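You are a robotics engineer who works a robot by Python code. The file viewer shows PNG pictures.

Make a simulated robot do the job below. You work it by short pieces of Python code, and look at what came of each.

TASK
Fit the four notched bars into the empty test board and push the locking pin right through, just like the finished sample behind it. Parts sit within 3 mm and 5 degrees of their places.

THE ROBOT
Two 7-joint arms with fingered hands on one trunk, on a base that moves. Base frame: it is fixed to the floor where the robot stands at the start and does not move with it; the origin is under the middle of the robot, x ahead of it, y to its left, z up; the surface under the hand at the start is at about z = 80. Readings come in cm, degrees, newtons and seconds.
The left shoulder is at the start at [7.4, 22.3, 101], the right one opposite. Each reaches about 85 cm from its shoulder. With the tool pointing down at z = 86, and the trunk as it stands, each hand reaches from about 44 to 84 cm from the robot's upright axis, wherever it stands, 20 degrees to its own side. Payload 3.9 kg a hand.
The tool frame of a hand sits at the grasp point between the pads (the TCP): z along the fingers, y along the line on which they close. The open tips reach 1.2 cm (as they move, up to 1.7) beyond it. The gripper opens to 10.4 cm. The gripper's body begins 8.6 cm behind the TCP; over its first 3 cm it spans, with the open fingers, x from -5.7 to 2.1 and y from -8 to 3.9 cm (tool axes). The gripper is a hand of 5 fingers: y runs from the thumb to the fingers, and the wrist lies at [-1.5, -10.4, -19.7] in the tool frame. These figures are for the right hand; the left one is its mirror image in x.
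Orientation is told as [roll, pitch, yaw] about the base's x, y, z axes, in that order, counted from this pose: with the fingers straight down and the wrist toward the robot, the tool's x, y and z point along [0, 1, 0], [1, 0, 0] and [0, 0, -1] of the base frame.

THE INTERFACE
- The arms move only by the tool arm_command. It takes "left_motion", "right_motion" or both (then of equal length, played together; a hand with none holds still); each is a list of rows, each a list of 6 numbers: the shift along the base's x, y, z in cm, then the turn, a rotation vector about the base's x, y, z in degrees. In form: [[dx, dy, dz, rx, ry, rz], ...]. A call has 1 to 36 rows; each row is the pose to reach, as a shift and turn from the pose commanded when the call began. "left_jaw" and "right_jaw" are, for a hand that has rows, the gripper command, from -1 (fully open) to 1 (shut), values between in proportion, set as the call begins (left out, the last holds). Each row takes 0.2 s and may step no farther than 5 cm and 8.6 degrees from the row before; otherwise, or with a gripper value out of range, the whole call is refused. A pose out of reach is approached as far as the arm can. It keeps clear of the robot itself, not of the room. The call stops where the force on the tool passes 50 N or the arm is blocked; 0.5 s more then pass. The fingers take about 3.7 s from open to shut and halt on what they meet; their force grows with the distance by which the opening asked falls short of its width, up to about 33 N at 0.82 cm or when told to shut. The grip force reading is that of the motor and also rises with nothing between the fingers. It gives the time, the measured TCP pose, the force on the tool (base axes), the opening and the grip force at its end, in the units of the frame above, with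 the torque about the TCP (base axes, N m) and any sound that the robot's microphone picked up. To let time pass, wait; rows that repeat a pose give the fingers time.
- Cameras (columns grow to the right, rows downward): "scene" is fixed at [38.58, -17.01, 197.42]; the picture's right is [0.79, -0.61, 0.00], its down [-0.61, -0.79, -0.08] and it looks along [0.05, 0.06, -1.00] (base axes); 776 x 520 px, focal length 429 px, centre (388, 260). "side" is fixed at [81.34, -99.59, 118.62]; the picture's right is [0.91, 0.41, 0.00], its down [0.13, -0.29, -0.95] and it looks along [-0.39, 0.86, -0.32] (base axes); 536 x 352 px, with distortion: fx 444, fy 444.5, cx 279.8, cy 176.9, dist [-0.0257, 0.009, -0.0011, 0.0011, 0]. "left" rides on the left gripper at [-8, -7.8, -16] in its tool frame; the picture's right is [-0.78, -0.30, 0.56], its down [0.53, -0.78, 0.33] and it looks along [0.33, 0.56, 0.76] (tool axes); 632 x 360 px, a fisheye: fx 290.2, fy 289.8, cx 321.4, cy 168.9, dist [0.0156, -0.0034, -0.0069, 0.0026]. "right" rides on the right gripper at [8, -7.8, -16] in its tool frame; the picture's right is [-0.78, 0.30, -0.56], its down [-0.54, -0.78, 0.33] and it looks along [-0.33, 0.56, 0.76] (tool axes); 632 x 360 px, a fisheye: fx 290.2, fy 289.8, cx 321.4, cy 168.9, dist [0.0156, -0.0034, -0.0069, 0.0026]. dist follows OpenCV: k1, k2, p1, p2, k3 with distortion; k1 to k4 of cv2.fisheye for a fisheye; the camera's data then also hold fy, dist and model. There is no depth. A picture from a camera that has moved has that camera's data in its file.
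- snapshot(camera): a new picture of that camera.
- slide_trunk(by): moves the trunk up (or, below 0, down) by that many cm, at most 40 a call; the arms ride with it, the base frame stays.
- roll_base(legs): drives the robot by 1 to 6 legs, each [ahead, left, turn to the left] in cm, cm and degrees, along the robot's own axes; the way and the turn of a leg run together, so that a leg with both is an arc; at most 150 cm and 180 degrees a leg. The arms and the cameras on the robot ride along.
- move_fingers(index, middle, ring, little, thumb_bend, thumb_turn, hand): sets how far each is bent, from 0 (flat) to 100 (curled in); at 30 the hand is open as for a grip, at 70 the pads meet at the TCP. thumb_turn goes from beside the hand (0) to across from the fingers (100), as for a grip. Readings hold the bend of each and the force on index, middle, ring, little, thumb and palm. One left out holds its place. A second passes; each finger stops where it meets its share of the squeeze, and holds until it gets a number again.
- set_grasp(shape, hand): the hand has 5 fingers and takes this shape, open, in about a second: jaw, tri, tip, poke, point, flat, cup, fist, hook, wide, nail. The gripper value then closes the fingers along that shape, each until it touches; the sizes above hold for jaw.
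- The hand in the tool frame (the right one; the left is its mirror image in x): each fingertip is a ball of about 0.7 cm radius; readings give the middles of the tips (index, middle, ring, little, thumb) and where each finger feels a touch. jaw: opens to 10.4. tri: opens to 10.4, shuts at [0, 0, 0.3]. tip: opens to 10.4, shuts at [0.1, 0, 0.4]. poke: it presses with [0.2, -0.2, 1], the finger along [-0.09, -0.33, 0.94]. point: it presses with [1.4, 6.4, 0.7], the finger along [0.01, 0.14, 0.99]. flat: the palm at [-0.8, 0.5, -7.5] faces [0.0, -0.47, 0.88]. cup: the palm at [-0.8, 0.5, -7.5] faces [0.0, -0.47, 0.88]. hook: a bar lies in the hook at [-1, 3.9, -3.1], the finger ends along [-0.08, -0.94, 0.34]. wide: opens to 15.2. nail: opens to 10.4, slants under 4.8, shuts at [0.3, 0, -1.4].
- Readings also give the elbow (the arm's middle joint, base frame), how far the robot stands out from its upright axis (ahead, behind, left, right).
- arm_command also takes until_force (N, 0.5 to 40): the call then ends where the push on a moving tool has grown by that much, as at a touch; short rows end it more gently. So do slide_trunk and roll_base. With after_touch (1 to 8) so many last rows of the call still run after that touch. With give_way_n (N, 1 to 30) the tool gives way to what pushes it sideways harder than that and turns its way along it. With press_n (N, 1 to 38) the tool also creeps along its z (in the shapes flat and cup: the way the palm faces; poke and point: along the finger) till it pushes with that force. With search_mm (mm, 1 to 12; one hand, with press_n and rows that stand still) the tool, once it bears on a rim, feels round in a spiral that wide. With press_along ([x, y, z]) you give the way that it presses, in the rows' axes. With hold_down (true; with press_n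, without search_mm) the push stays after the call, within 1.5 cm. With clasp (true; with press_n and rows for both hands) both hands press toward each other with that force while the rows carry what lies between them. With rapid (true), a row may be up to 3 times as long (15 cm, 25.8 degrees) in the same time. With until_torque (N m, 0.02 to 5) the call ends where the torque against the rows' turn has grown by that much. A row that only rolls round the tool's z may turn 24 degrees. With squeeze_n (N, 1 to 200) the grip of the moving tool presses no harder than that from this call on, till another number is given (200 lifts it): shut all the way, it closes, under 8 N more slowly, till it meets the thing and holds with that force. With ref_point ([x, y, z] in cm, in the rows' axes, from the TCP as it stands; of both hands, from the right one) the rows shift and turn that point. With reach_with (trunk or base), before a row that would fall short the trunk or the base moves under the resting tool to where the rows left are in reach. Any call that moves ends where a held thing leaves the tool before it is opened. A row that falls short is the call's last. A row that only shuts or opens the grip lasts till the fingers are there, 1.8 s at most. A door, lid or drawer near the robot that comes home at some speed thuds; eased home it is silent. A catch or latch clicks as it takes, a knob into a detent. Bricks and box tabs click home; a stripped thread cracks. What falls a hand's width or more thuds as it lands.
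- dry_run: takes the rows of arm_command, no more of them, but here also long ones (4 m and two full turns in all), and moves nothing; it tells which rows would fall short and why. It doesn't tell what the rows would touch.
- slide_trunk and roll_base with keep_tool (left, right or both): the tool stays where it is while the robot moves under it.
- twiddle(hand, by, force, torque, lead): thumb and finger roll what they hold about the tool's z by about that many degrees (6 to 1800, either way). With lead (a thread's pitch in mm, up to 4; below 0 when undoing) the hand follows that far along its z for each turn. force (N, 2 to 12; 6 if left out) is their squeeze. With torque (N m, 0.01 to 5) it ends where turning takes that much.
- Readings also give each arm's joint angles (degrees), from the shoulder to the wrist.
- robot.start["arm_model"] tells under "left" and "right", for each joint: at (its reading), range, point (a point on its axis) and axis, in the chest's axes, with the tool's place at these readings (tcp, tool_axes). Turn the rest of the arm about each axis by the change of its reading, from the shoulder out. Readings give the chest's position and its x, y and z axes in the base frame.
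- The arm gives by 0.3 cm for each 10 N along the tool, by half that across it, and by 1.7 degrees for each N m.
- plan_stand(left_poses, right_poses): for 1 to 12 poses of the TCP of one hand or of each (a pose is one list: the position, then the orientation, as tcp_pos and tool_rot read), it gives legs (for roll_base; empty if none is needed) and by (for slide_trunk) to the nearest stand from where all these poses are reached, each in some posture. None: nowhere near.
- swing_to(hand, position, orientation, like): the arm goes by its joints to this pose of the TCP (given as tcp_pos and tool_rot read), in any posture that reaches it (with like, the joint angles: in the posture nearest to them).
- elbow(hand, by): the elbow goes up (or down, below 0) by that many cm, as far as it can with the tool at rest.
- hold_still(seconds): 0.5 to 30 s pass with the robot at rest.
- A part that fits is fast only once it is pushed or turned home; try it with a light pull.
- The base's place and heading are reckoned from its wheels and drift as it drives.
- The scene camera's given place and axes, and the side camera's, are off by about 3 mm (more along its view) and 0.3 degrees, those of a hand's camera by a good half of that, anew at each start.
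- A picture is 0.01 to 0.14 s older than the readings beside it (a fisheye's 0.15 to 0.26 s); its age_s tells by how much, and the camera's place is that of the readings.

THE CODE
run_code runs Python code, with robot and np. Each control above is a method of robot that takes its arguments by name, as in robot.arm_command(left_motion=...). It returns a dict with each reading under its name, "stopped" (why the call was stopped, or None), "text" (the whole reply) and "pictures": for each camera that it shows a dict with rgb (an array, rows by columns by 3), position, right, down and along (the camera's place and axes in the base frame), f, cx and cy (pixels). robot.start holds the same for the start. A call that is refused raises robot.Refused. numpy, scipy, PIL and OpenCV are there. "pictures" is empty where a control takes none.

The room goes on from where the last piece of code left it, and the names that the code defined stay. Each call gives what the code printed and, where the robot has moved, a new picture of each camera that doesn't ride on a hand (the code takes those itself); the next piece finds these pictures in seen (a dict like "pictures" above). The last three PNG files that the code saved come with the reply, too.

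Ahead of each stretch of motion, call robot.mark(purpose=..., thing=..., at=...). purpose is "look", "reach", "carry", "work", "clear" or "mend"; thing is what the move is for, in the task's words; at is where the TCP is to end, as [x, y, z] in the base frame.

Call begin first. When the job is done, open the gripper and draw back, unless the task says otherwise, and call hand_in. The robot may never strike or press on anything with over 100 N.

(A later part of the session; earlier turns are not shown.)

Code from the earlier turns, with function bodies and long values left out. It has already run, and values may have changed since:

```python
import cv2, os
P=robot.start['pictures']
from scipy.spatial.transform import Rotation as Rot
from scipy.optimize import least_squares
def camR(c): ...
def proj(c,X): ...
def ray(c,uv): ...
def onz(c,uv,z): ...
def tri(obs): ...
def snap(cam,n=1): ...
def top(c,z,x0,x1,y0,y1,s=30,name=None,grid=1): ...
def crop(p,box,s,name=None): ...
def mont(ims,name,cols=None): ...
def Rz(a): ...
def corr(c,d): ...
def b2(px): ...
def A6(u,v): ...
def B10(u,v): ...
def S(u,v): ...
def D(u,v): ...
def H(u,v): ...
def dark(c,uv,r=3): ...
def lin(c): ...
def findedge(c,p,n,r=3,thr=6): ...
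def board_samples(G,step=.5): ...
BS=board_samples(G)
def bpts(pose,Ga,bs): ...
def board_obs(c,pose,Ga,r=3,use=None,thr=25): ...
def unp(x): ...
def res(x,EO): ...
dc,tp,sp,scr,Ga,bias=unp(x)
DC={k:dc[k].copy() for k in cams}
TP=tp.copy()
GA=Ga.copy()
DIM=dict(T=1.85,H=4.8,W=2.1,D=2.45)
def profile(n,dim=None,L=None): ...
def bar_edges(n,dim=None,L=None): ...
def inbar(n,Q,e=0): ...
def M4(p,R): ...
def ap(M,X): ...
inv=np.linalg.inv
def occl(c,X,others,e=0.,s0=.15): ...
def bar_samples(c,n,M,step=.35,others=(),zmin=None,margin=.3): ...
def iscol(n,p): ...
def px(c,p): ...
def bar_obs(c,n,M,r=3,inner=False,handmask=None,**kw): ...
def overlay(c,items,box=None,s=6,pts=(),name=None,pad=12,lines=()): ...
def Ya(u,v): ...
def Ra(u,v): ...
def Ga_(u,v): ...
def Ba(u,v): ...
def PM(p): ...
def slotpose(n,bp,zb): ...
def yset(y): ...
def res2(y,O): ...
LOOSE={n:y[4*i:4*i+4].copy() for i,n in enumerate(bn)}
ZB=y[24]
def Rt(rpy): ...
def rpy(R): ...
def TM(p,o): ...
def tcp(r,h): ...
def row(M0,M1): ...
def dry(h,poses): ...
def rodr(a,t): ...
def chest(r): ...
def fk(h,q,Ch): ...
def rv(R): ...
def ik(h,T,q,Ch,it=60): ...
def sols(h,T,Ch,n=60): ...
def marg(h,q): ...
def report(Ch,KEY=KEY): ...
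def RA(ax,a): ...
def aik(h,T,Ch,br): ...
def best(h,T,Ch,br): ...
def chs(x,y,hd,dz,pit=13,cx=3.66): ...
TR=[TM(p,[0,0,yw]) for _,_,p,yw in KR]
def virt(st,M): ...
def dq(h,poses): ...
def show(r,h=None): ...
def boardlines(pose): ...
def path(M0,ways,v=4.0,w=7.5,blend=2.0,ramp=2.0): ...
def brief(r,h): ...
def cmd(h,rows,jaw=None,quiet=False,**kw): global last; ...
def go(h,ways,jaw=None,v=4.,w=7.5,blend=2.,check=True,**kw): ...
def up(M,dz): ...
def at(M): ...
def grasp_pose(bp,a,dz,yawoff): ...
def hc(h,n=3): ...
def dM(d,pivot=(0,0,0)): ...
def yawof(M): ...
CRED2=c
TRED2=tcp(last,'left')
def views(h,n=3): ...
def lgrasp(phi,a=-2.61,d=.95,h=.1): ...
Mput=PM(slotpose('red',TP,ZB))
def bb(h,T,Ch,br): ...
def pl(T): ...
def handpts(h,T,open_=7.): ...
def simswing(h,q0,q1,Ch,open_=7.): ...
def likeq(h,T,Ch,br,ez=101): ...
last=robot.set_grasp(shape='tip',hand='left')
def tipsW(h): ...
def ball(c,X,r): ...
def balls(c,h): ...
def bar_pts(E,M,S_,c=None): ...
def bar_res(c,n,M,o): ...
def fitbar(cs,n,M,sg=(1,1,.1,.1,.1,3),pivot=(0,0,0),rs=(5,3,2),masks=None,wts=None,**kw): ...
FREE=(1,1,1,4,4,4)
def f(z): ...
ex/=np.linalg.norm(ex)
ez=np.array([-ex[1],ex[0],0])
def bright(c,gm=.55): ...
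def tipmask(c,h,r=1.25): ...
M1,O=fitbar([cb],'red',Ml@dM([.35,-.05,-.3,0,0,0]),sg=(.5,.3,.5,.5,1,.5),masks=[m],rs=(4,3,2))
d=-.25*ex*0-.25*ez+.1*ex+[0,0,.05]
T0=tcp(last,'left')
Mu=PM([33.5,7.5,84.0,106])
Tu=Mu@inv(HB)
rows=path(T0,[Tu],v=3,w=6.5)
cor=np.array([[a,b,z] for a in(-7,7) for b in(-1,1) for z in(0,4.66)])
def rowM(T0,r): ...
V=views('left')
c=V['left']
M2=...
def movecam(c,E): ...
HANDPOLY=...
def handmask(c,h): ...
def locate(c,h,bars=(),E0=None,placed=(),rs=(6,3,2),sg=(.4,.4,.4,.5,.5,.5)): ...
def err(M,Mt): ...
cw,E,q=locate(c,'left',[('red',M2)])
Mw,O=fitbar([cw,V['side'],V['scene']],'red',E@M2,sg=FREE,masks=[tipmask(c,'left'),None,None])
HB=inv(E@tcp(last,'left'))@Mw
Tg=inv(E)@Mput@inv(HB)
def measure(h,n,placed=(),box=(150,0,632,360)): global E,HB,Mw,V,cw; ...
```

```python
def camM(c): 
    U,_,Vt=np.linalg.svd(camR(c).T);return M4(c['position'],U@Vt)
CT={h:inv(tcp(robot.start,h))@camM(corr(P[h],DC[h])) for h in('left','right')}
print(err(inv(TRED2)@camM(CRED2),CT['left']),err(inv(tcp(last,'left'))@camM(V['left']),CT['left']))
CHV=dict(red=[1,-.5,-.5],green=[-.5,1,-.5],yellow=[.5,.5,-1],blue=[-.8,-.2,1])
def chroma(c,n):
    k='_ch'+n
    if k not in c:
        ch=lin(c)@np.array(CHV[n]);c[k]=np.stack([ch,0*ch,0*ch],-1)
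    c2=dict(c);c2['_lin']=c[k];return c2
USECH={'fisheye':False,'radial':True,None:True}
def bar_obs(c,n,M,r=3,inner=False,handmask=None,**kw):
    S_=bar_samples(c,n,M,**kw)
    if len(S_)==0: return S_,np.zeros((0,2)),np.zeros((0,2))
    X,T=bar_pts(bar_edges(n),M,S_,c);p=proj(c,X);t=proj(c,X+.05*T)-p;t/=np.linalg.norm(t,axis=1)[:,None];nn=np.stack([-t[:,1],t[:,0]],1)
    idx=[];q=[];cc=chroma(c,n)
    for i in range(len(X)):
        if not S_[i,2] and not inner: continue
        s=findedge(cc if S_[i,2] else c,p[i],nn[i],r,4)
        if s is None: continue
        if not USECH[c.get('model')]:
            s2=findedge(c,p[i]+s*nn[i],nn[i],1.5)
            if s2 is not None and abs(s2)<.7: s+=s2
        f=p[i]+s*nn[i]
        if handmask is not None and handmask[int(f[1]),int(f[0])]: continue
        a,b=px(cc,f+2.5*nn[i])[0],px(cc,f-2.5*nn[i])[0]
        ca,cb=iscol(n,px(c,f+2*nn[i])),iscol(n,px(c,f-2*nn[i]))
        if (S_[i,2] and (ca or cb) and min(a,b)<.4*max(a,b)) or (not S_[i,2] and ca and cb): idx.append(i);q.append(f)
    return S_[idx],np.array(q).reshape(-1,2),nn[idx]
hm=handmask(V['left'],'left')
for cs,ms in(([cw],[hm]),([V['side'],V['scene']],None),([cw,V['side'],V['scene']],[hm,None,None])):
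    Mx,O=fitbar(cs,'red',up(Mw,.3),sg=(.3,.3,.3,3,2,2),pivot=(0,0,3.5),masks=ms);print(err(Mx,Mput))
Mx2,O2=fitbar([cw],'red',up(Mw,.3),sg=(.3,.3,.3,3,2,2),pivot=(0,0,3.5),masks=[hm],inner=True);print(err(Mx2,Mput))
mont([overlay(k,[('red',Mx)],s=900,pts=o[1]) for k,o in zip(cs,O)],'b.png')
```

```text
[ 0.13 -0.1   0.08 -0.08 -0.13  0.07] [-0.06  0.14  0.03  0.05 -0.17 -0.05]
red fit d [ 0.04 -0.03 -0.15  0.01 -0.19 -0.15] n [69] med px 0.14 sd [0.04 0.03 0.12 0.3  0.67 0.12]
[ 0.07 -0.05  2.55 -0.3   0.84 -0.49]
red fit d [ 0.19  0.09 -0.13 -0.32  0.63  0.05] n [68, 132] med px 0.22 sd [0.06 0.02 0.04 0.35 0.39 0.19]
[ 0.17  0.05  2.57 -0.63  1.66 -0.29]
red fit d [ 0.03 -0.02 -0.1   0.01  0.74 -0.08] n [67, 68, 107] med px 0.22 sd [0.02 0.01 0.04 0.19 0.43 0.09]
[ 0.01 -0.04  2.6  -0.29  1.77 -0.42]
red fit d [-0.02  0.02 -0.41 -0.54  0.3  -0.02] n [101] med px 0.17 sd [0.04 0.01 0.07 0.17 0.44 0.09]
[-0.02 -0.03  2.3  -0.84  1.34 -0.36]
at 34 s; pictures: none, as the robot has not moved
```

```python
def tcpW(h): return camM(cw)@inv(CT[h])
def corrows(h,Mnow,Mt,zs):
    T=tcpW(h);return [row(T,up(Mt,z)@inv(Mnow)@T) for z in zs]
Mw=Mput@dM([.05,-.02,2.55,-.4,1.2,-.4])
robot.mark(purpose='carry',thing='red notched bar',at=at(Tg))
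rows=corrows('left',Mw,Mput,[2.5,2.45,2.3,2.15,2.0,1.85,1.7,1.5,1.2,.9,.6,.35,.15,0,-.15,-.3]);print(np.array(rows[0]))
HB=inv(tcpW('left'))@Mw
cmd('left',rows,until_force=3)
def measure(h,n,placed=(),box=(150,0,632,360),inner=False):
    global V,E,Mw,HB,cw
    V=views(h);c=V[h];Mh=E@camM(c)@inv(CT[h])@HB
    cw,E,q=locate(c,h,[(n,Mh)],E,placed);Mt=PM(slotpose(n,TP,ZB));hm=handmask(c,h)
    kw=dict(sg=(.3,.3,.3,3,2,2),pivot=(0,0,3.5),others=placed,zmin=83.45)
    Mx,_=fitbar([cw],n,tcpW(h)@HB,masks=[hm],inner=inner,**kw);print('  hand only',err(Mx,Mt))
    Mw,O=fitbar([cw,V['side'],V['scene']],n,Mx,masks=[hm,None,None],wts=[1,.6,.6],inner=False,**kw)
    HBn=inv(tcpW(h))@Mw;print('  in-hand change',err(HBn,HB));HB=HBn
    print('BAR vs slot (along, across, up, roll, pitch, yaw)',err(Mw,Mt))
    if h=='right': box=(642-box[2],0,642-box[0],360)
    overlay(cw,[(n,Mw)]+list(placed),box=box,s=3,pts=np.r_[q,O[0][1]],lines=[boardlines(TP)],name='a.png')
    mont([overlay(V[k],[(n,Mw)],s=800,pad=14,pts=o[1]) for k,o in zip(('side','scene'),O[1:])],'b.png')
measure('left','red')
```

```text
[ 0.05 -0.12 -0.11  1.12  0.6   0.4 ]
t 38.2 stopped: stopped in row 16 (left hand): the force on the tool changed by as much as was asked; the commanded pose now lies on the row's line, as far along as the tool got {'tcp_pos': [38.77, -15.13, 84.6], 'tool_rot': [-36.3, -1.5, -79.8], 'wrist_force': [-0.9, -0.3, 0.7], 'ft_torque': [-0.08, -0.01, -0.07], 'grip_width': 8.43, 'grip_force': 7.6, 'bend': [37.0, 100.0, 100.0, 100.0, 37.0, 98.0], 'finger forces': [8.3, 0.0, 0.1, 0.1, 8.5, 0.1], 'fingertips': [[0.02, 4.87, 0.39], [0.95, -0.2, -5.81], [2.49, -0.4, -6.67], [3.74, -0.45, -7.06], [-0.04, -5.14, 0.29]], 'touch': [[-0.1, 4.52, -0.07], None, None, None, [-0.02, -4.55, -0.29]], 'joint angles':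 [101.0, 28.6, -89.3, 66.0, 139.6, -90.6, -42.3], 'elbow': [21.33, 8.98, 100.04]} {"left joints allow a turn about the tool's z of": [30.0, -180.0], 'chest position': [-4.04, -33.36, 101.81], 'stopped in row 16 (left hand)': "the force on the tool changed by as much as was asked; the commanded pose now lies on the row's line, as far along as the tool got"}
locate: tcp shift [ 0.01 -0.05  0.17] rot [-0.07  0.25  0.22] n 88 [] med 0.09 sd [0.02 0.01 0.02 0.15 0.35 0.09]
red fit d [-0.06  0.02 -0.03 -1.16  0.15  0.39] n [38] med px 0.07 sd [0.06 0.06 0.18 1.54 1.39 0.36]
  hand only [-0.02 -0.06 -0.11 -0.84  0.1   0.4 ]
red fit d [-0.    0.01  0.    1.02  0.45  0.1 ] n [40, 13, 72] med px 0.08 sd [0.03 0.03 0.1  1.08 0.79 0.2 ]
  in-hand change [-0.1   0.02 -0.03 -0.15  0.6   0.48]
BAR vs slot (along, across, up, roll, pitch, yaw) [-0.05  0.01 -0.11  0.18  0.55  0.49]
at 38 s; pictures: scene, side, a.png, b.png
```

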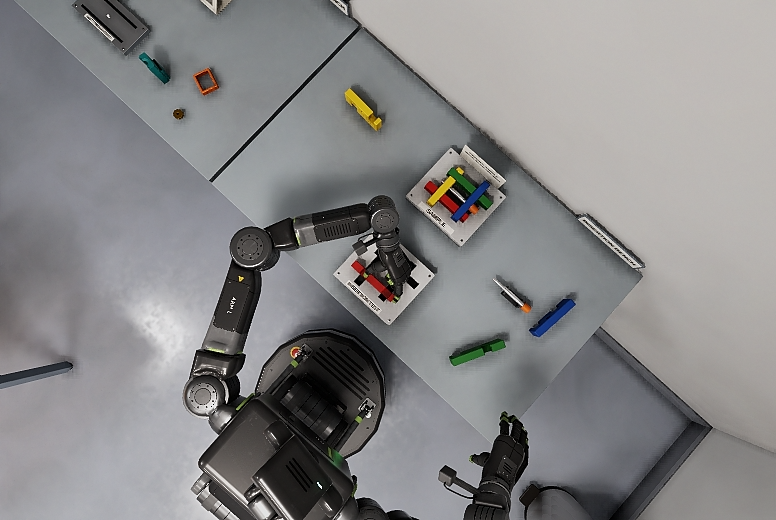

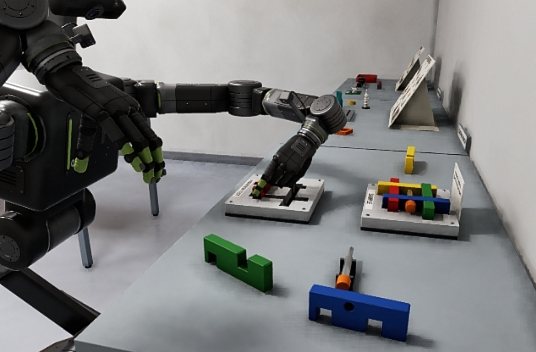

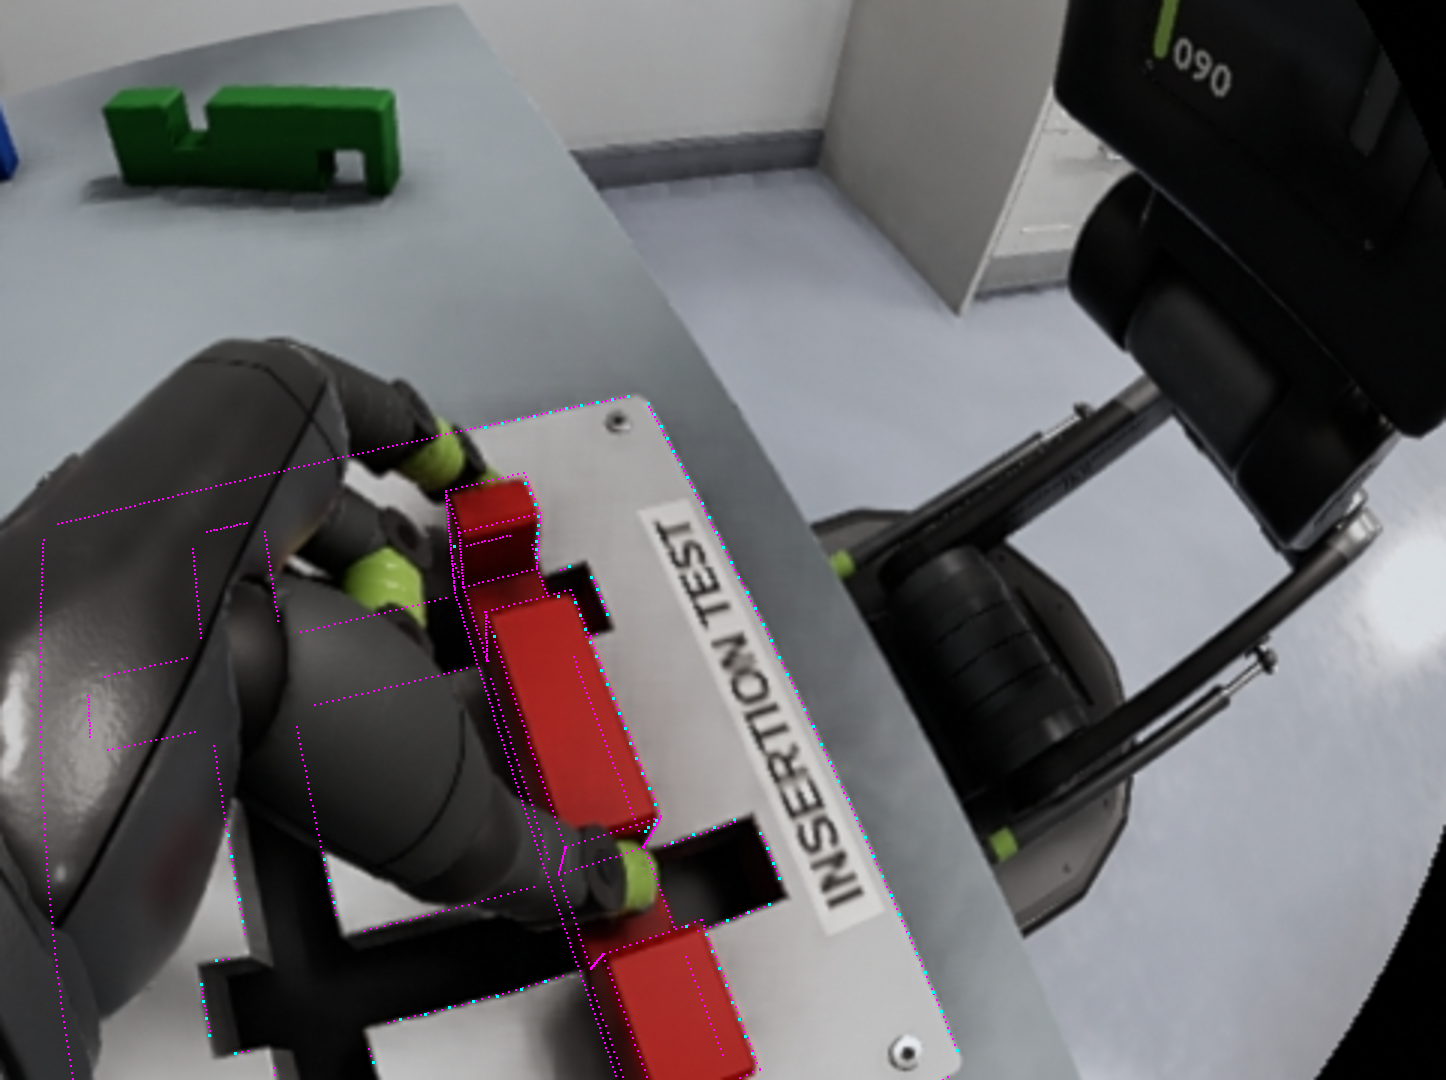

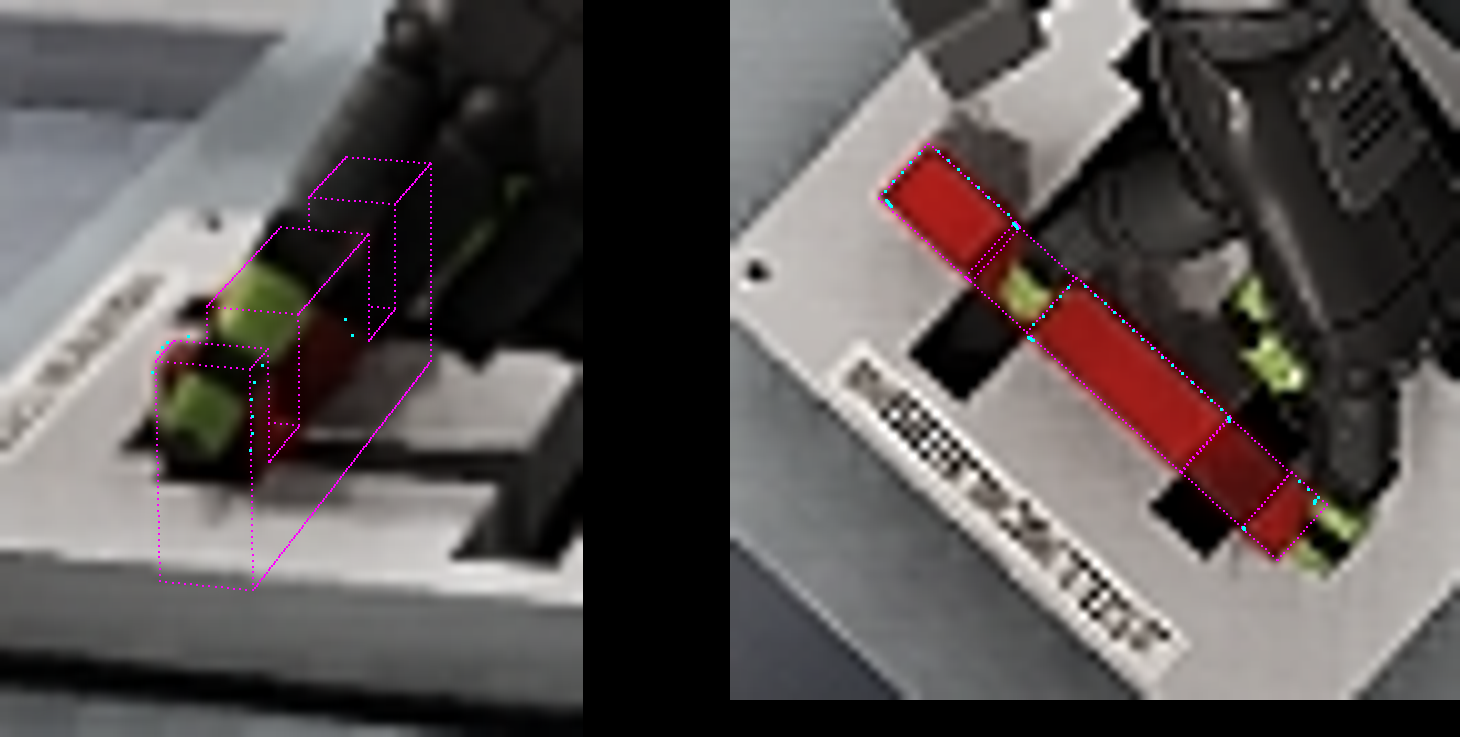

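```python
T0=tcp(last,'left');Tn=TM([52,6,95],[0,0,6.5])
robot.mark(purpose='clear',thing='red notched bar',at=at(up(T0,4)))
cmd('left',[[0]*6]*2,jaw=-.82)
assert max(last['left_finger forces'])<2
go('left',[up(T0,3)],v=1.2)
TY=[TM([64.7,27.3,84],[0,0,6.5]),TM([64.7,27.3,91],[0,0,6.5]),TM([40.5,-9.3,85],[0,0,99.7]),TM([40.5,-9.3,91],[0,0,99.7])]
for st in[(-1,-26,12,0),(0,-24,12,0),(2,-26,12,0),(2,-22,12,0),(4,-27,15,0),(-7,-40,28,0),(-4,-38,20,0),(-6,-38,25,0),(-8,-44,30,0)]:
    print(st,[int(best('left',T,chs(*st),-1)[0]) for T in TY],[int(best('right',T,chs(*st),-1)[0]) for T in TR],np.round(likeq('left',TY[2],chs(*st),-1)))
```

```text
t 40.0 stopped: None {'tcp_pos': [38.72, -15.14, 84.58], 'tool_rot': [-36.2, -1.4, -79.7], 'wrist_force': [-0.2, -0.3, -0.1], 'mean force': [0.0, 0.27, 0.23], 'ft_torque': [-0.02, -0.05, -0.02], 'grip_width': 9.14, 'grip_force': 0.0, 'bend': [33.0, 93.0, 97.0, 97.0, 35.0, 98.0], 'finger forces': [0.0, 0.0, 0.0, 0.1, 0.0, 0.0], 'fingertips': [[0.05, 5.47, 0.33], [0.93, -0.38, -4.78], [2.54, -0.7, -5.81], [3.58, -0.79, -6.26], [-0.02, -5.58, 0.24]], 'joint angles': [101.0, 28.7, -89.3, 66.3, 139.6, -90.5, -42.1], 'elbow': [21.07, 9.18, 99.98]} {"left joints allow a turn about the tool's z of": [30.0, -180.0], 'chest position': [-4.03, -33.36, 101.81]}
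t 41.5 stopped: None {'tcp_pos': [38.9, -15.31, 87.59], 'tool_rot': [-36.2, -1.4, -79.7], 'wrist_force': [-0.1, -0.5, -0.4], 'ft_torque': [0.03, 0.0, 0.04], 'grip_width': 9.14, 'grip_force': 0.0, 'bend': [33.0, 93.0, 95.0, 96.0, 35.0, 98.0], 'finger forces': [0.1, 0.0, 0.0, 0.0, 0.0, 0.0], 'fingertips': [[0.05, 5.47, 0.33], [0.96, -0.36, -4.65], [2.51, -0.63, -5.64], [3.54, -0.82, -6.18], [-0.02, -5.58, 0.24]], 'joint angles': [103.2, 28.6, -87.5, 66.1, 140.3, -92.6, -39.5], 'elbow': [21.49, 8.87, 101.47]} {"left joints allow a turn about the tool's z of": [30.0, -180.0], 'chest position': [-4.02, -33.36, 101.81]}
(-1, -26, 12, 0) [36, 31, 12, 15] [24, 27, 33, 34, 25, 34, 37, 47, 7, 18] [ 136.    5. -120.  102.  114.  -98.  168.]
(0, -24, 12, 0) [47, 43, 12, 14] [23, 27, 28, 31, 25, 30, 33, 45, 4, 14] [ 141.    0. -123.  102.  119.  -93.  168.]
(2, -26, 12, 0) [50, 47, 10, 13] [18, 21, 29, 32, 30, 28, 31, 40, 2, 14] [ 145.    2. -126.  108.  121.  -89.  169.]
(2, -22, 12, 0) [57, 52, 9, 11] [21, 24, 22, 25, 27, 24, 27, 40, -1, 8] [ 147.   -5. -126.  104.  126.  -87.  168.]
(4, -27, 15, 0) [51, 48, 11, 11] [12, 15, 26, 29, 33, 23, 26, 33, -1, 11] [ 147.    1. -126.  111.  122.  -86.  168.]
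(-7, -40, 28, 0) [-99, -99, 20, 19] [24, 27, 32, 31, 31, 50, 53, 48, 21, 34] [ 116.    5. -102.   77.   82. -111.  138.]
(-4, -38, 20, 0) [-99, -99, 20, 18] [23, 26, 25, 25, 32, 47, 46, 48, 20, 33] [ 122.   16. -108.   94.   91. -110.  152.]
(-6, -38, 25, 0) [-99, -99, 21, 19] [24, 27, 32, 31, 31, 48, 51, 48, 19, 34] [ 119.    7. -105.   83.   87. -111.  145.]
(-8, -44, 30, 0) [-99, -99, 21, 19] [26, 29, 29, 29, 31, 51, 50, 48, 27, 34] [ 113.    5.  -99.   71.   75. -111.  130.]
at 42 s; pictures: scene, side
```

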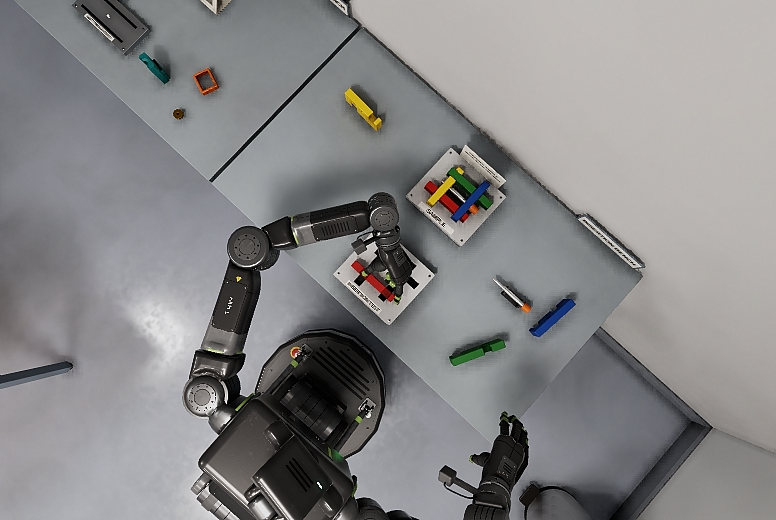

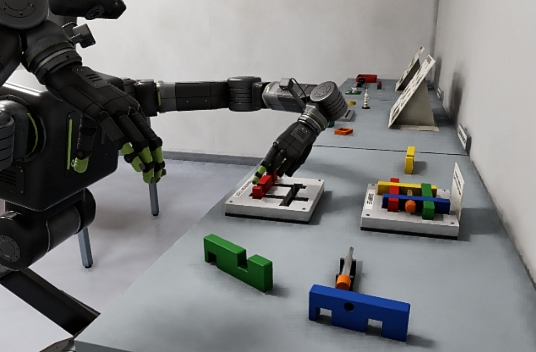

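```python
Gy=grasp_pose(LOOSE['yellow'],.4,-1.1,90)
robot.mark(purpose='reach',thing='yellow notched bar',at=at(Gy))
bx,by,bh=last['robot x, y, heading'];db=np.array([0-bx,-24.5-by,0])
Tn=up(Gy,7);Tn[:3,3]-=db
go('left',[up(tcp(last,'left'),3),Tn])
last=robot.set_grasp(shape='tri',hand='left')
lg=Rz(-bh)@db
last=robot.roll_base(legs=[[float(lg[0]),float(lg[1]),0.]]);brief(last,'left');print(last['robot x, y, heading'])
V=views('left');c=V['left']
My,O=fitbar([c],'yellow',PM(LOOSE['yellow']),sg=(1,1,.3,.5,.5,2),rs=(7,4,2),masks=[handmask(c,'left')])
overlay(c,[('yellow',My)],box=(150,0,632,360),s=3,pts=O[0][1],name='a.png')
Mx,O=fitbar([V['side'],V['scene']],'red',Mput,sg=(.3,.3,.3,2,2,2),zmin=83.45);print(err(Mx,Mput))
mont([overlay(V[k],[('red',Mx)],s=700,pad=14,pts=o[1]) for k,o in zip(('side','scene'),O)],'b.png')
```

```text
t 45.6 stopped: None {'tcp_pos': [56.87, 16.37, 91.14], 'tool_rot': [-0.2, 0.2, 6.3], 'wrist_force': [-0.3, -0.3, 0.0], 'ft_torque': [0.02, 0.01, 0.01], 'grip_width': 9.14, 'grip_force': 0.0, 'bend': [33.0, 93.0, 95.0, 96.0, 35.0, 98.0], 'finger forces': [0.0, 0.0, 0.0, 0.0, 0.1, 0.0], 'fingertips': [[0.05, 5.47, 0.33], [0.96, -0.36, -4.65], [2.51, -0.63, -5.64], [3.54, -0.82, -6.18], [-0.02, -5.58, 0.24]], 'joint angles': [119.1, 39.2, -104.5, 49.2, 99.8, -58.2, 4.1], 'elbow': [16.16, 13.46, 107.91]} {"left joints allow a turn about the tool's z of": [30.0, -80.0], 'chest position': [-4.14, -33.28, 101.85]}
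t 48.4 stopped: None {'tcp_pos': [64.58, 26.1, 91.14], 'tool_rot': [-0.2, 0.3, 6.3], 'wrist_force': [0.1, 0.7, -0.2], 'ft_torque': [0.03, 0.01, -0.01], 'grip_width': 10.2, 'grip_force': 0.0, 'bend': [31.0, 30.0, 95.0, 96.0, 30.0, 97.0], 'finger forces': [0.0, 0.0, 0.1, 0.0, 0.1, 0.1], 'fingertips': [[-0.8, 5.89, 0.33], [0.91, 5.85, 0.38], [2.51, -0.63, -5.64], [3.54, -0.82, -6.18], [-0.02, -5.9, 0.23]], 'joint angles': [119.1, 39.3, -104.5, 49.3, 99.8, -58.2, 4.1], 'elbow': [23.82, 23.11, 107.88]} {'chest position': [3.67, -23.75, 101.86]}
[0.25, -24.55, 12.0]
yellow fit d [ 0.17  0.24  0.06 -0.2   0.5  -0.31] n [91] med px 0.14 sd [0.03 0.03 0.1  0.29 0.51 0.22]
red fit d [ 0.06  0.04  0.    0.34 -0.43  0.22] n [58, 122] med px 0.09 sd [0.04 0.05 0.03 0.68 0.11 0.16]
[ 0.06  0.04  0.    0.34 -0.43  0.22]
at 48 s; pictures: scene, side, a.png, b.png
```

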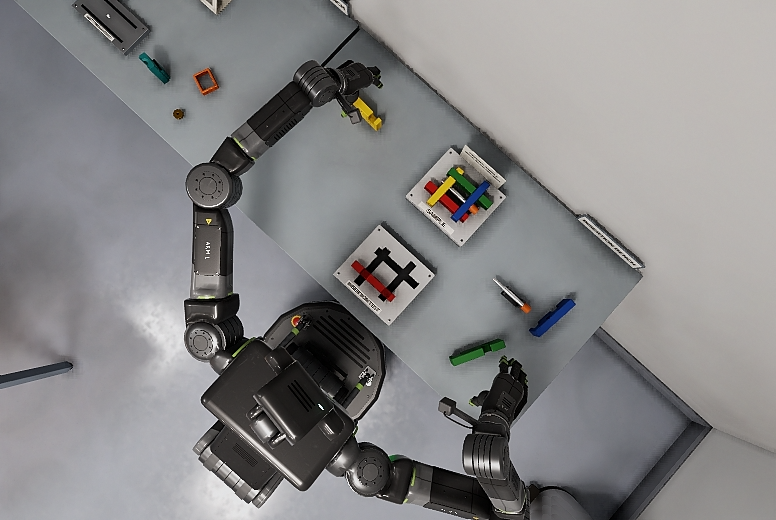

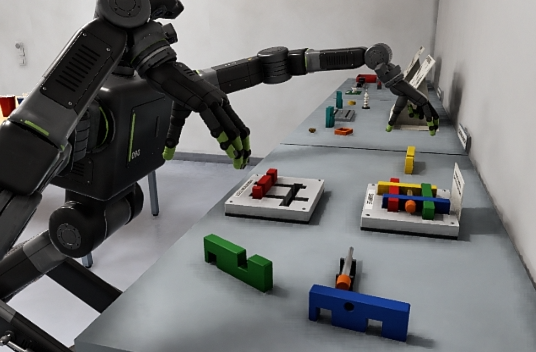

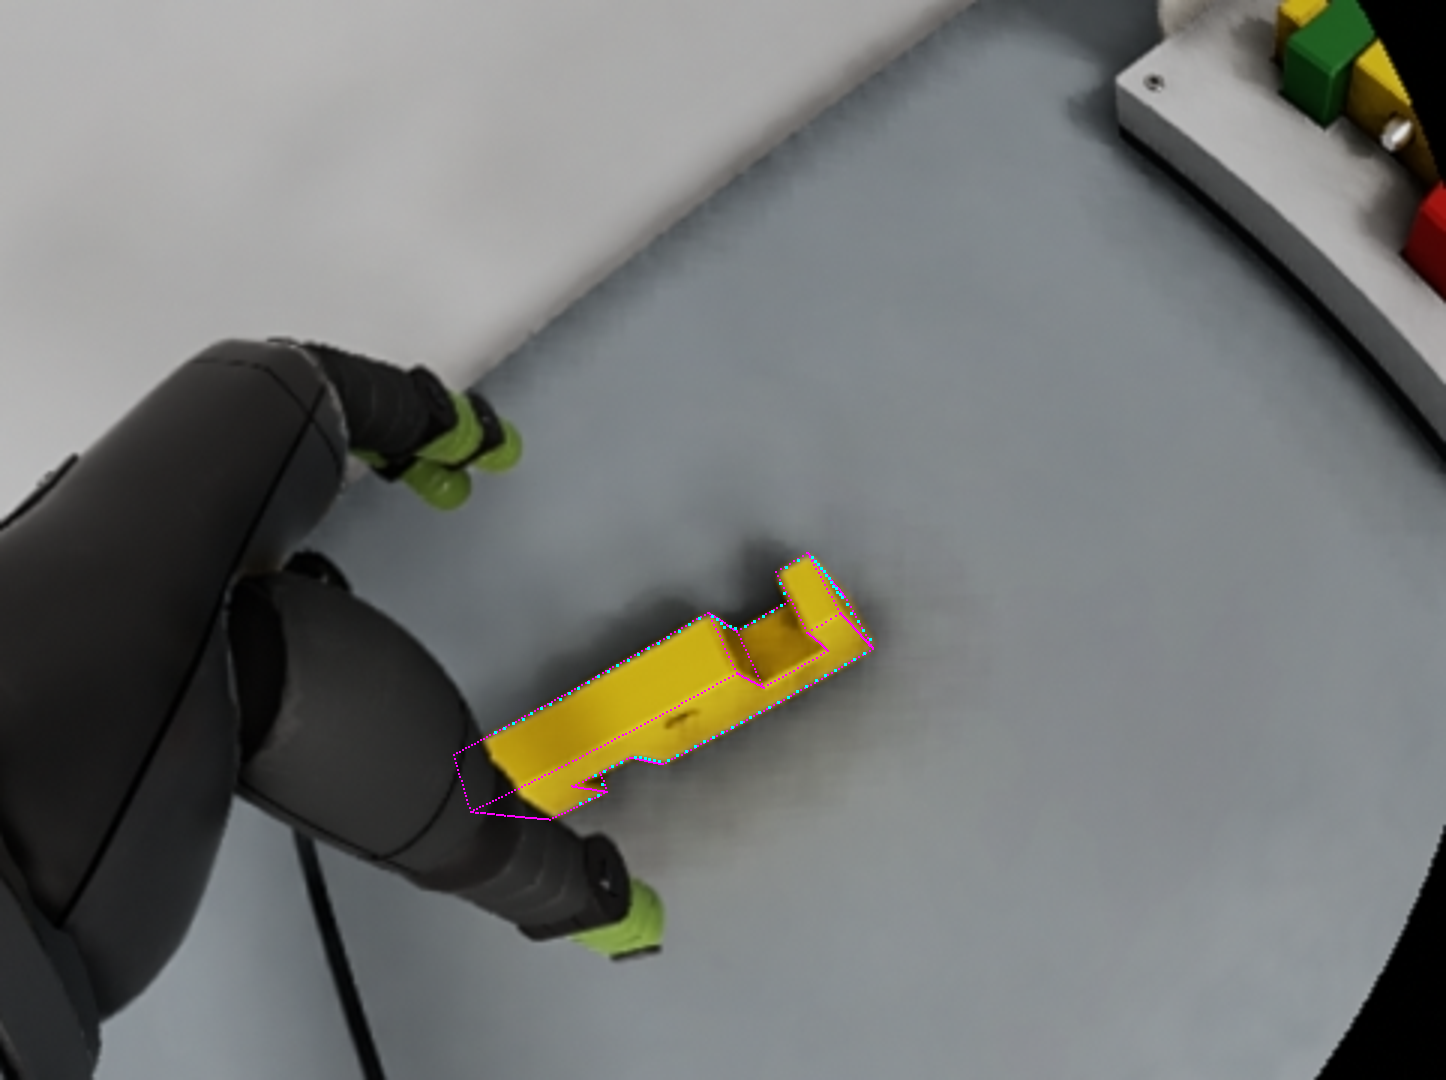

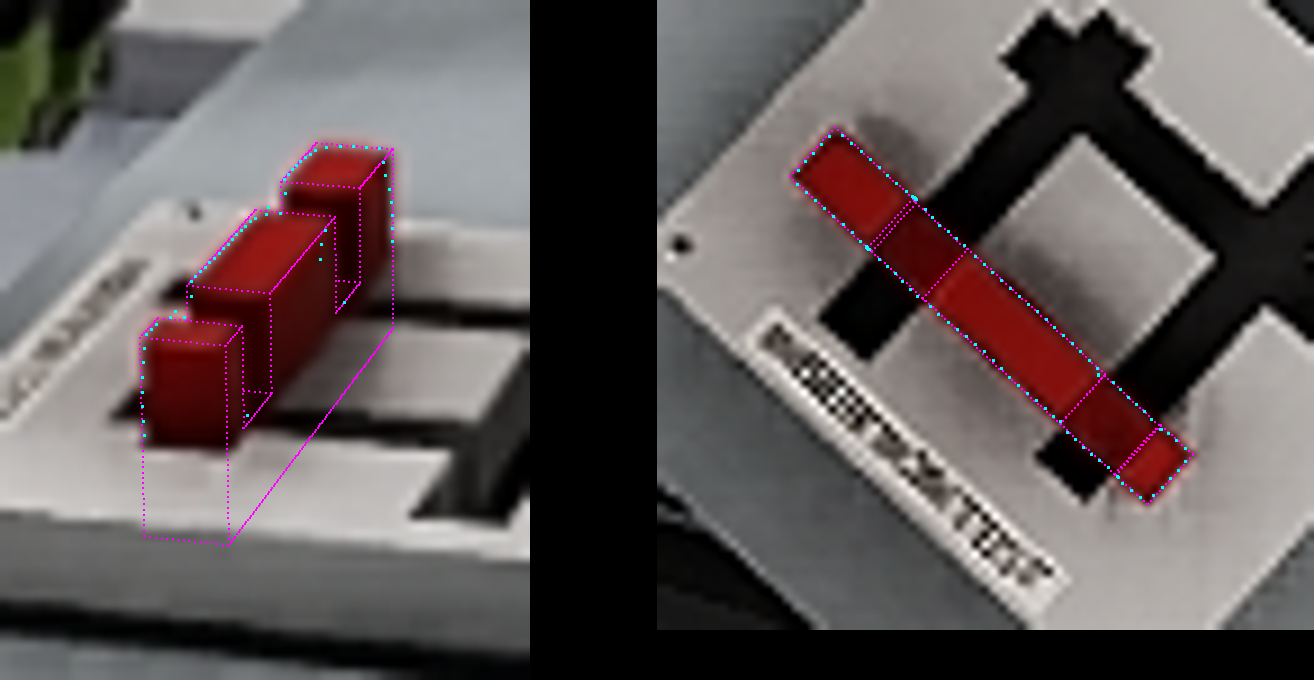

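```python
def tcpC(c,h): return camM(c)@inv(CT[h])
def goF(h,T0,ways,jaw=None,v=4.,w=7.5,blend=2.,**kw):
    rows=path(T0,ways,v,w,blend);assert len(rows)<=36,len(rows)
    t=robot.dry_run(**{h+'_motion':rows})['text'];assert t.startswith('every'),t
    return cmd(h,rows,jaw,**kw)
Gy=TM(ap(My,[1.2,0,DIM['H']-1.15]),[0,-2.5,yawof(My)+90])
robot.mark(purpose='reach',thing='yellow notched bar',at=at(Gy))
goF('left',tcpC(c,'left'),[Gy],jaw=.35,v=1.0)
cmd('left',[[0]*6]*3,jaw=1,squeeze_n=7)
c=hc('left');M1,O=fitbar([c],'yellow',My,sg=(.3,.4,.2,4,1,3),pivot=(0,0,3),masks=[handmask(c,'left')],rs=(7,4,2),inner=True);H1=inv(tcpC(c,'left'))@M1
a=overlay(c,[('yellow',M1)],s=900,pts=O[0][1],pad=30,name='a.png')
```

```text
t 50.7 stopped: None {'tcp_pos': [65.08, 25.15, 84.08], 'tool_rot': [-0.2, -2.4, 6.2], 'wrist_force': [0.9, 0.5, -0.2], 'ft_torque': [0.01, -0.01, 0.0], 'grip_width': 3.41, 'grip_force': 0.1, 'bend': [57.0, 57.0, 95.0, 96.0, 57.0, 100.0], 'finger forces': [0.1, 0.0, 0.1, 0.1, 0.0, 0.0], 'fingertips': [[-0.99, 2.44, 0.38], [0.79, 2.35, 0.44], [2.57, -0.72, -5.52], [3.7, -0.81, -6.18], [-0.01, -2.49, 0.35]], 'joint angles': [112.5, 42.4, -104.9, 57.0, 93.8, -47.9, 10.6], 'elbow': [23.19, 24.25, 104.81]} {"left joints allow a turn about the tool's z of": [40.0, -90.0], 'chest position': [3.69, -23.73, 101.85]}
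t 52.7 stopped: None {'tcp_pos': [65.09, 25.13, 84.08], 'tool_rot': [-0.2, -2.4, 6.2], 'wrist_force': [0.1, 0.1, -0.3], 'mean force': [-0.03, 0.24, -0.17], 'ft_torque': [-0.02, 0.02, -0.03], 'grip_width': 1.5, 'grip_force': 7.2, 'bend': [64.0, 65.0, 100.0, 100.0, 63.0, 100.0], 'finger forces': [3.9, 2.0, 0.0, 0.0, 5.7, 0.1], 'fingertips': [[-0.98, 1.41, 0.45], [0.8, 1.44, 0.41], [2.59, -0.71, -6.29], [3.62, -0.82, -6.77], [-0.02, -1.6, 0.33]], 'touch': [[-0.73, 0.9, 0.38], [1.14, 0.99, 0.22], None, None, [0.05, -1.09, 0.27]], 'joint angles': [112.5, 42.4, -104.8, 56.9, 93.9, -47.9, 10.6], 'elbow': [23.19, 24.25, 104.81]} {"left joints allow a turn about the tool's z of": [40.0, -90.0], 'chest position': [3.7, -23.72, 101.85]}
yellow fit d [-0.08 -0.15 -0.23 -1.08 -0.24 -0.01] n [77] med px 0.28 sd [0.02 0.05 0.1  0.45 0.38 0.48]
at 53 s; pictures: scene, side, a.png
```

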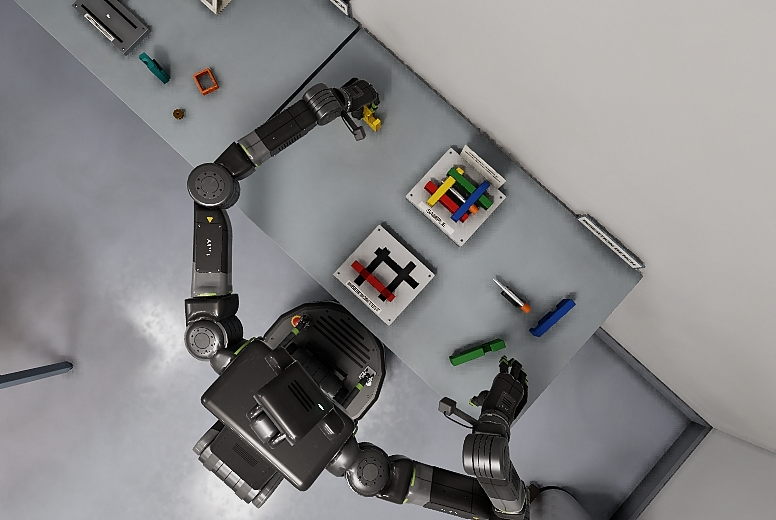

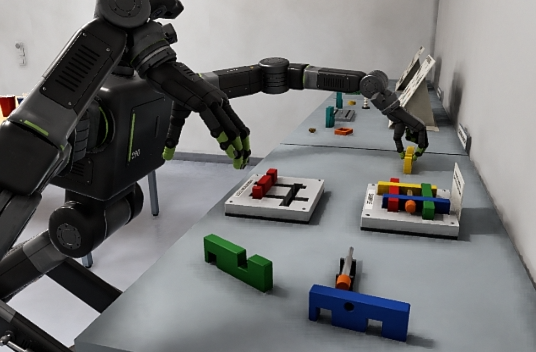

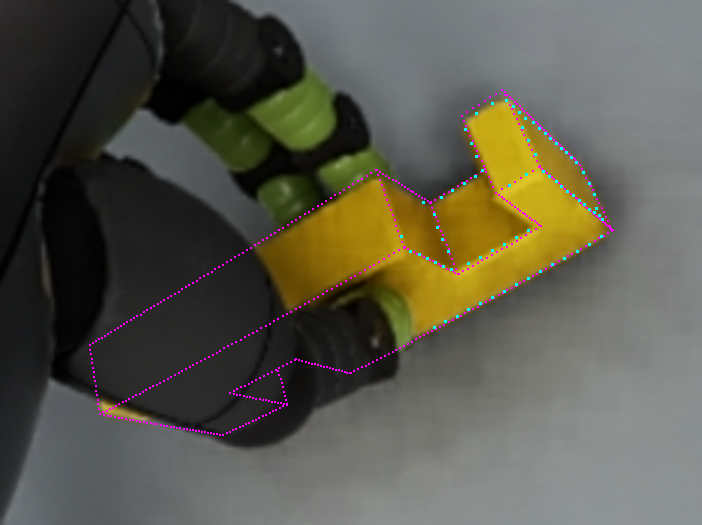

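```python
HP2=np.array([(0,222),(70,208),(100,212),(175,148),(215,108),(245,108),(266,135),(262,180),(290,200),(310,225),(318,260),(300,300),(270,300),(235,268),(222,255),(185,345),(185,360),(0,360)])
def barmask(c,h):
    m=np.zeros(c['rgb'].shape[:2],np.uint8);P_=HP2.copy()
    if h=='right':P_[:,0]=642-P_[:,0]
    cv2.fillPoly(m,[P_.astype(np.int32)],1);T=tcpC(c,h);s=1 if h=='right' else -1
    th=ap(T,last[h+'_fingertips'][4]);base=ap(T,[s*.5,-4.2,-5.0])
    for t in np.linspace(0,1,8): cv2.fillConvexPoly(m,proj(c,ball(c,th*(1-t)+base*t,1.0+.6*t)).astype(np.int32),1)
    return m>0
c1=c;M1,O=fitbar([c],'yellow',My,sg=(.3,.4,.2,4,1,3),pivot=(0,0,3),masks=[barmask(c,'left')],rs=(7,4,2));H1=inv(tcpC(c,'left'))@M1
robot.mark(purpose='carry',thing='yellow notched bar',at=[41.5,-9.2,84.7])
cmd('left',[[0,0,z,0,0,0] for z in(.1,.2,.3,.4,.45)])
c=hc('left');M2,O=fitbar([c],'yellow',tcpC(c,'left')@H1,sg=(.3,.4,.2,4,1,3),pivot=(0,0,3),masks=[barmask(c,'left')],rs=(7,4,2))
H2=inv(tcpC(c,'left'))@M2
a=overlay(c,[('yellow',M2)],s=900,pts=O[0][1],pad=30,name='a.png')
```

```text
yellow fit d [-0.07 -0.23 -0.1   0.6  -0.93 -1.06] n [55] med px 0.15 sd [0.02 0.06 0.11 0.48 0.36 0.32]
t 54.1 stopped: None {'tcp_pos': [65.08, 25.18, 84.63], 'tool_rot': [-0.2, -2.3, 6.3], 'wrist_force': [0.7, -0.2, -0.5], 'ft_torque': [-0.01, -0.04, 0.02], 'grip_width': 1.42, 'grip_force': 7.0, 'bend': [64.0, 65.0, 100.0, 100.0, 64.0, 100.0], 'finger forces': [3.8, 2.0, 0.0, 0.1, 5.8, 0.0], 'fingertips': [[-0.81, 1.37, 0.4], [0.8, 1.44, 0.41], [2.47, -0.47, -6.63], [3.71, -0.54, -7.11], [-0.02, -1.6, 0.33]], 'touch': [[-0.71, 0.97, 0.41], [1.11, 1.07, 0.16], None, None, [-0.04, -1.09, 0.33]], 'joint angles': [112.9, 42.5, -104.6, 57.0, 93.9, -48.5, 10.4], 'elbow': [23.21, 24.53, 105.06]} {"left joints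 allow a turn about the tool's z of": [40.0, -90.0], 'chest position': [3.7, -23.72, 101.85]}
yellow fit d [-0.01 -0.03  0.02  0.69  0.39 -0.  ] n [57] med px 0.12 sd [0.03 0.06 0.11 0.47 0.34 0.31]
at 54 s; pictures: scene, side, a.png
```

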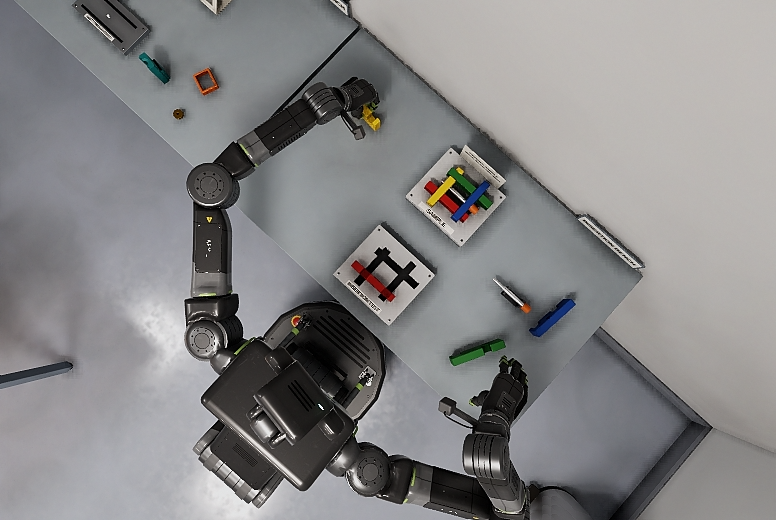

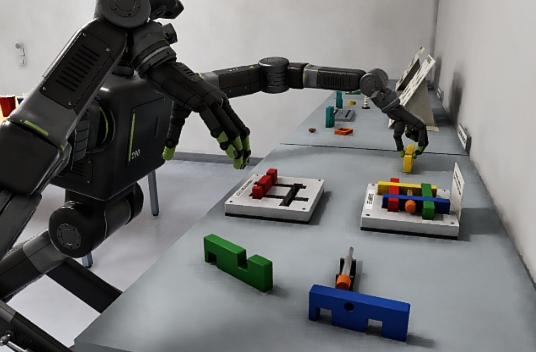

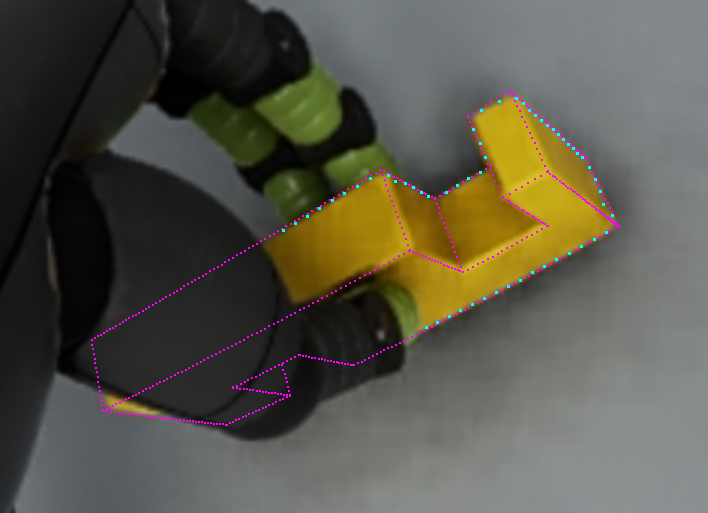

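```python
HB=H2
ST2=(-6,-39,26,0);Myp=PM(slotpose('yellow',TP,ZB));Tg=Myp@inv(HB);print(pl(Tg))
bx,by,bh=last['robot x, y, heading']
B1=M4([bx,by,0],Rz(bh));B2=M4([ST2[0],ST2[1],0],Rz(ST2[2]))
Tn=B1@inv(B2)@up(Tg,6.0);Tn[1,3]+=12;print(pl(Tn))
T0=tcp(last,'left')
print(robot.dry_run(left_motion=[[float(v) for v in row(T0,M)] for M in(Tn,B1@inv(B2)@up(Tg,6.0),B1@inv(B2)@Tg)])['text'])
robot.mark(purpose='carry',thing='yellow notched bar',at=at(Tg))
go('left',[up(T0,2),Tn],v=2.8,w=6.5,blend=1.5)
c=hc('left');M2,O=fitbar([c],'yellow',tcpC(c,'left')@H2,sg=(.3,.4,.2,4,1,3),pivot=(0,0,3),masks=[barmask(c,'left')],rs=(7,4,2))
HB=inv(tcpC(c,'left'))@M2
a=overlay(c,[('yellow',M2)],box=(150,0,632,360),s=3,pts=O[0][1],name='a.png')
```

```text
[41.43854737361452, -8.855888611518711, 84.8596074004758, 0.04334384229279538, -1.3906547994981862, 100.80466263870203]
[53.571940345628484, 5.222279147511529, 90.85960740047578, 0.0433438422927763, -1.3906547994981862, 86.80466263870203]
every row is in reach
left fingertips at the last pose, as now bent (base frame): [[54.4, -5.4, 84.4], [52.8, -5.3, 84.4], [51.0, -7.2, 91.3], [49.8, -7.2, 91.8], [53.5, -8.4, 84.4]]
t 58.0 stopped: None {'tcp_pos': [53.42, 5.3, 90.77], 'tool_rot': [0.2, -1.6, 86.5], 'wrist_force': [0.3, -0.4, 0.1], 'ft_torque': [0.0, -0.01, -0.02], 'grip_width': 1.42, 'grip_force': 6.8, 'bend': [64.0, 65.0, 100.0, 100.0, 64.0, 100.0], 'finger forces': [3.7, 2.0, 0.0, 0.1, 5.7, 0.1], 'fingertips': [[-0.81, 1.37, 0.4], [0.8, 1.44, 0.41], [2.47, -0.47, -6.63], [3.71, -0.54, -7.11], [-0.02, -1.6, 0.33]], 'touch': [[-0.77, 0.88, 0.38], [1.09, 0.98, 0.07], None, None, [-0.07, -1.13, 0.28]], 'joint angles': [130.4, 20.0, -114.4, 84.0, 88.2, -105.3, 129.2], 'elbow': [28.52, 13.98, 114.57]} {"left joints allow a turn about the tool's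 z of": [220.0, -60.0], 'chest position': [3.71, -23.82, 101.84]}
yellow fit d [-0.    0.02  0.04  0.54  0.23 -0.46] n [63] med px 0.13 sd [0.02 0.05 0.1  0.44 0.34 0.33]
at 58 s; pictures: scene, side, a.png
```

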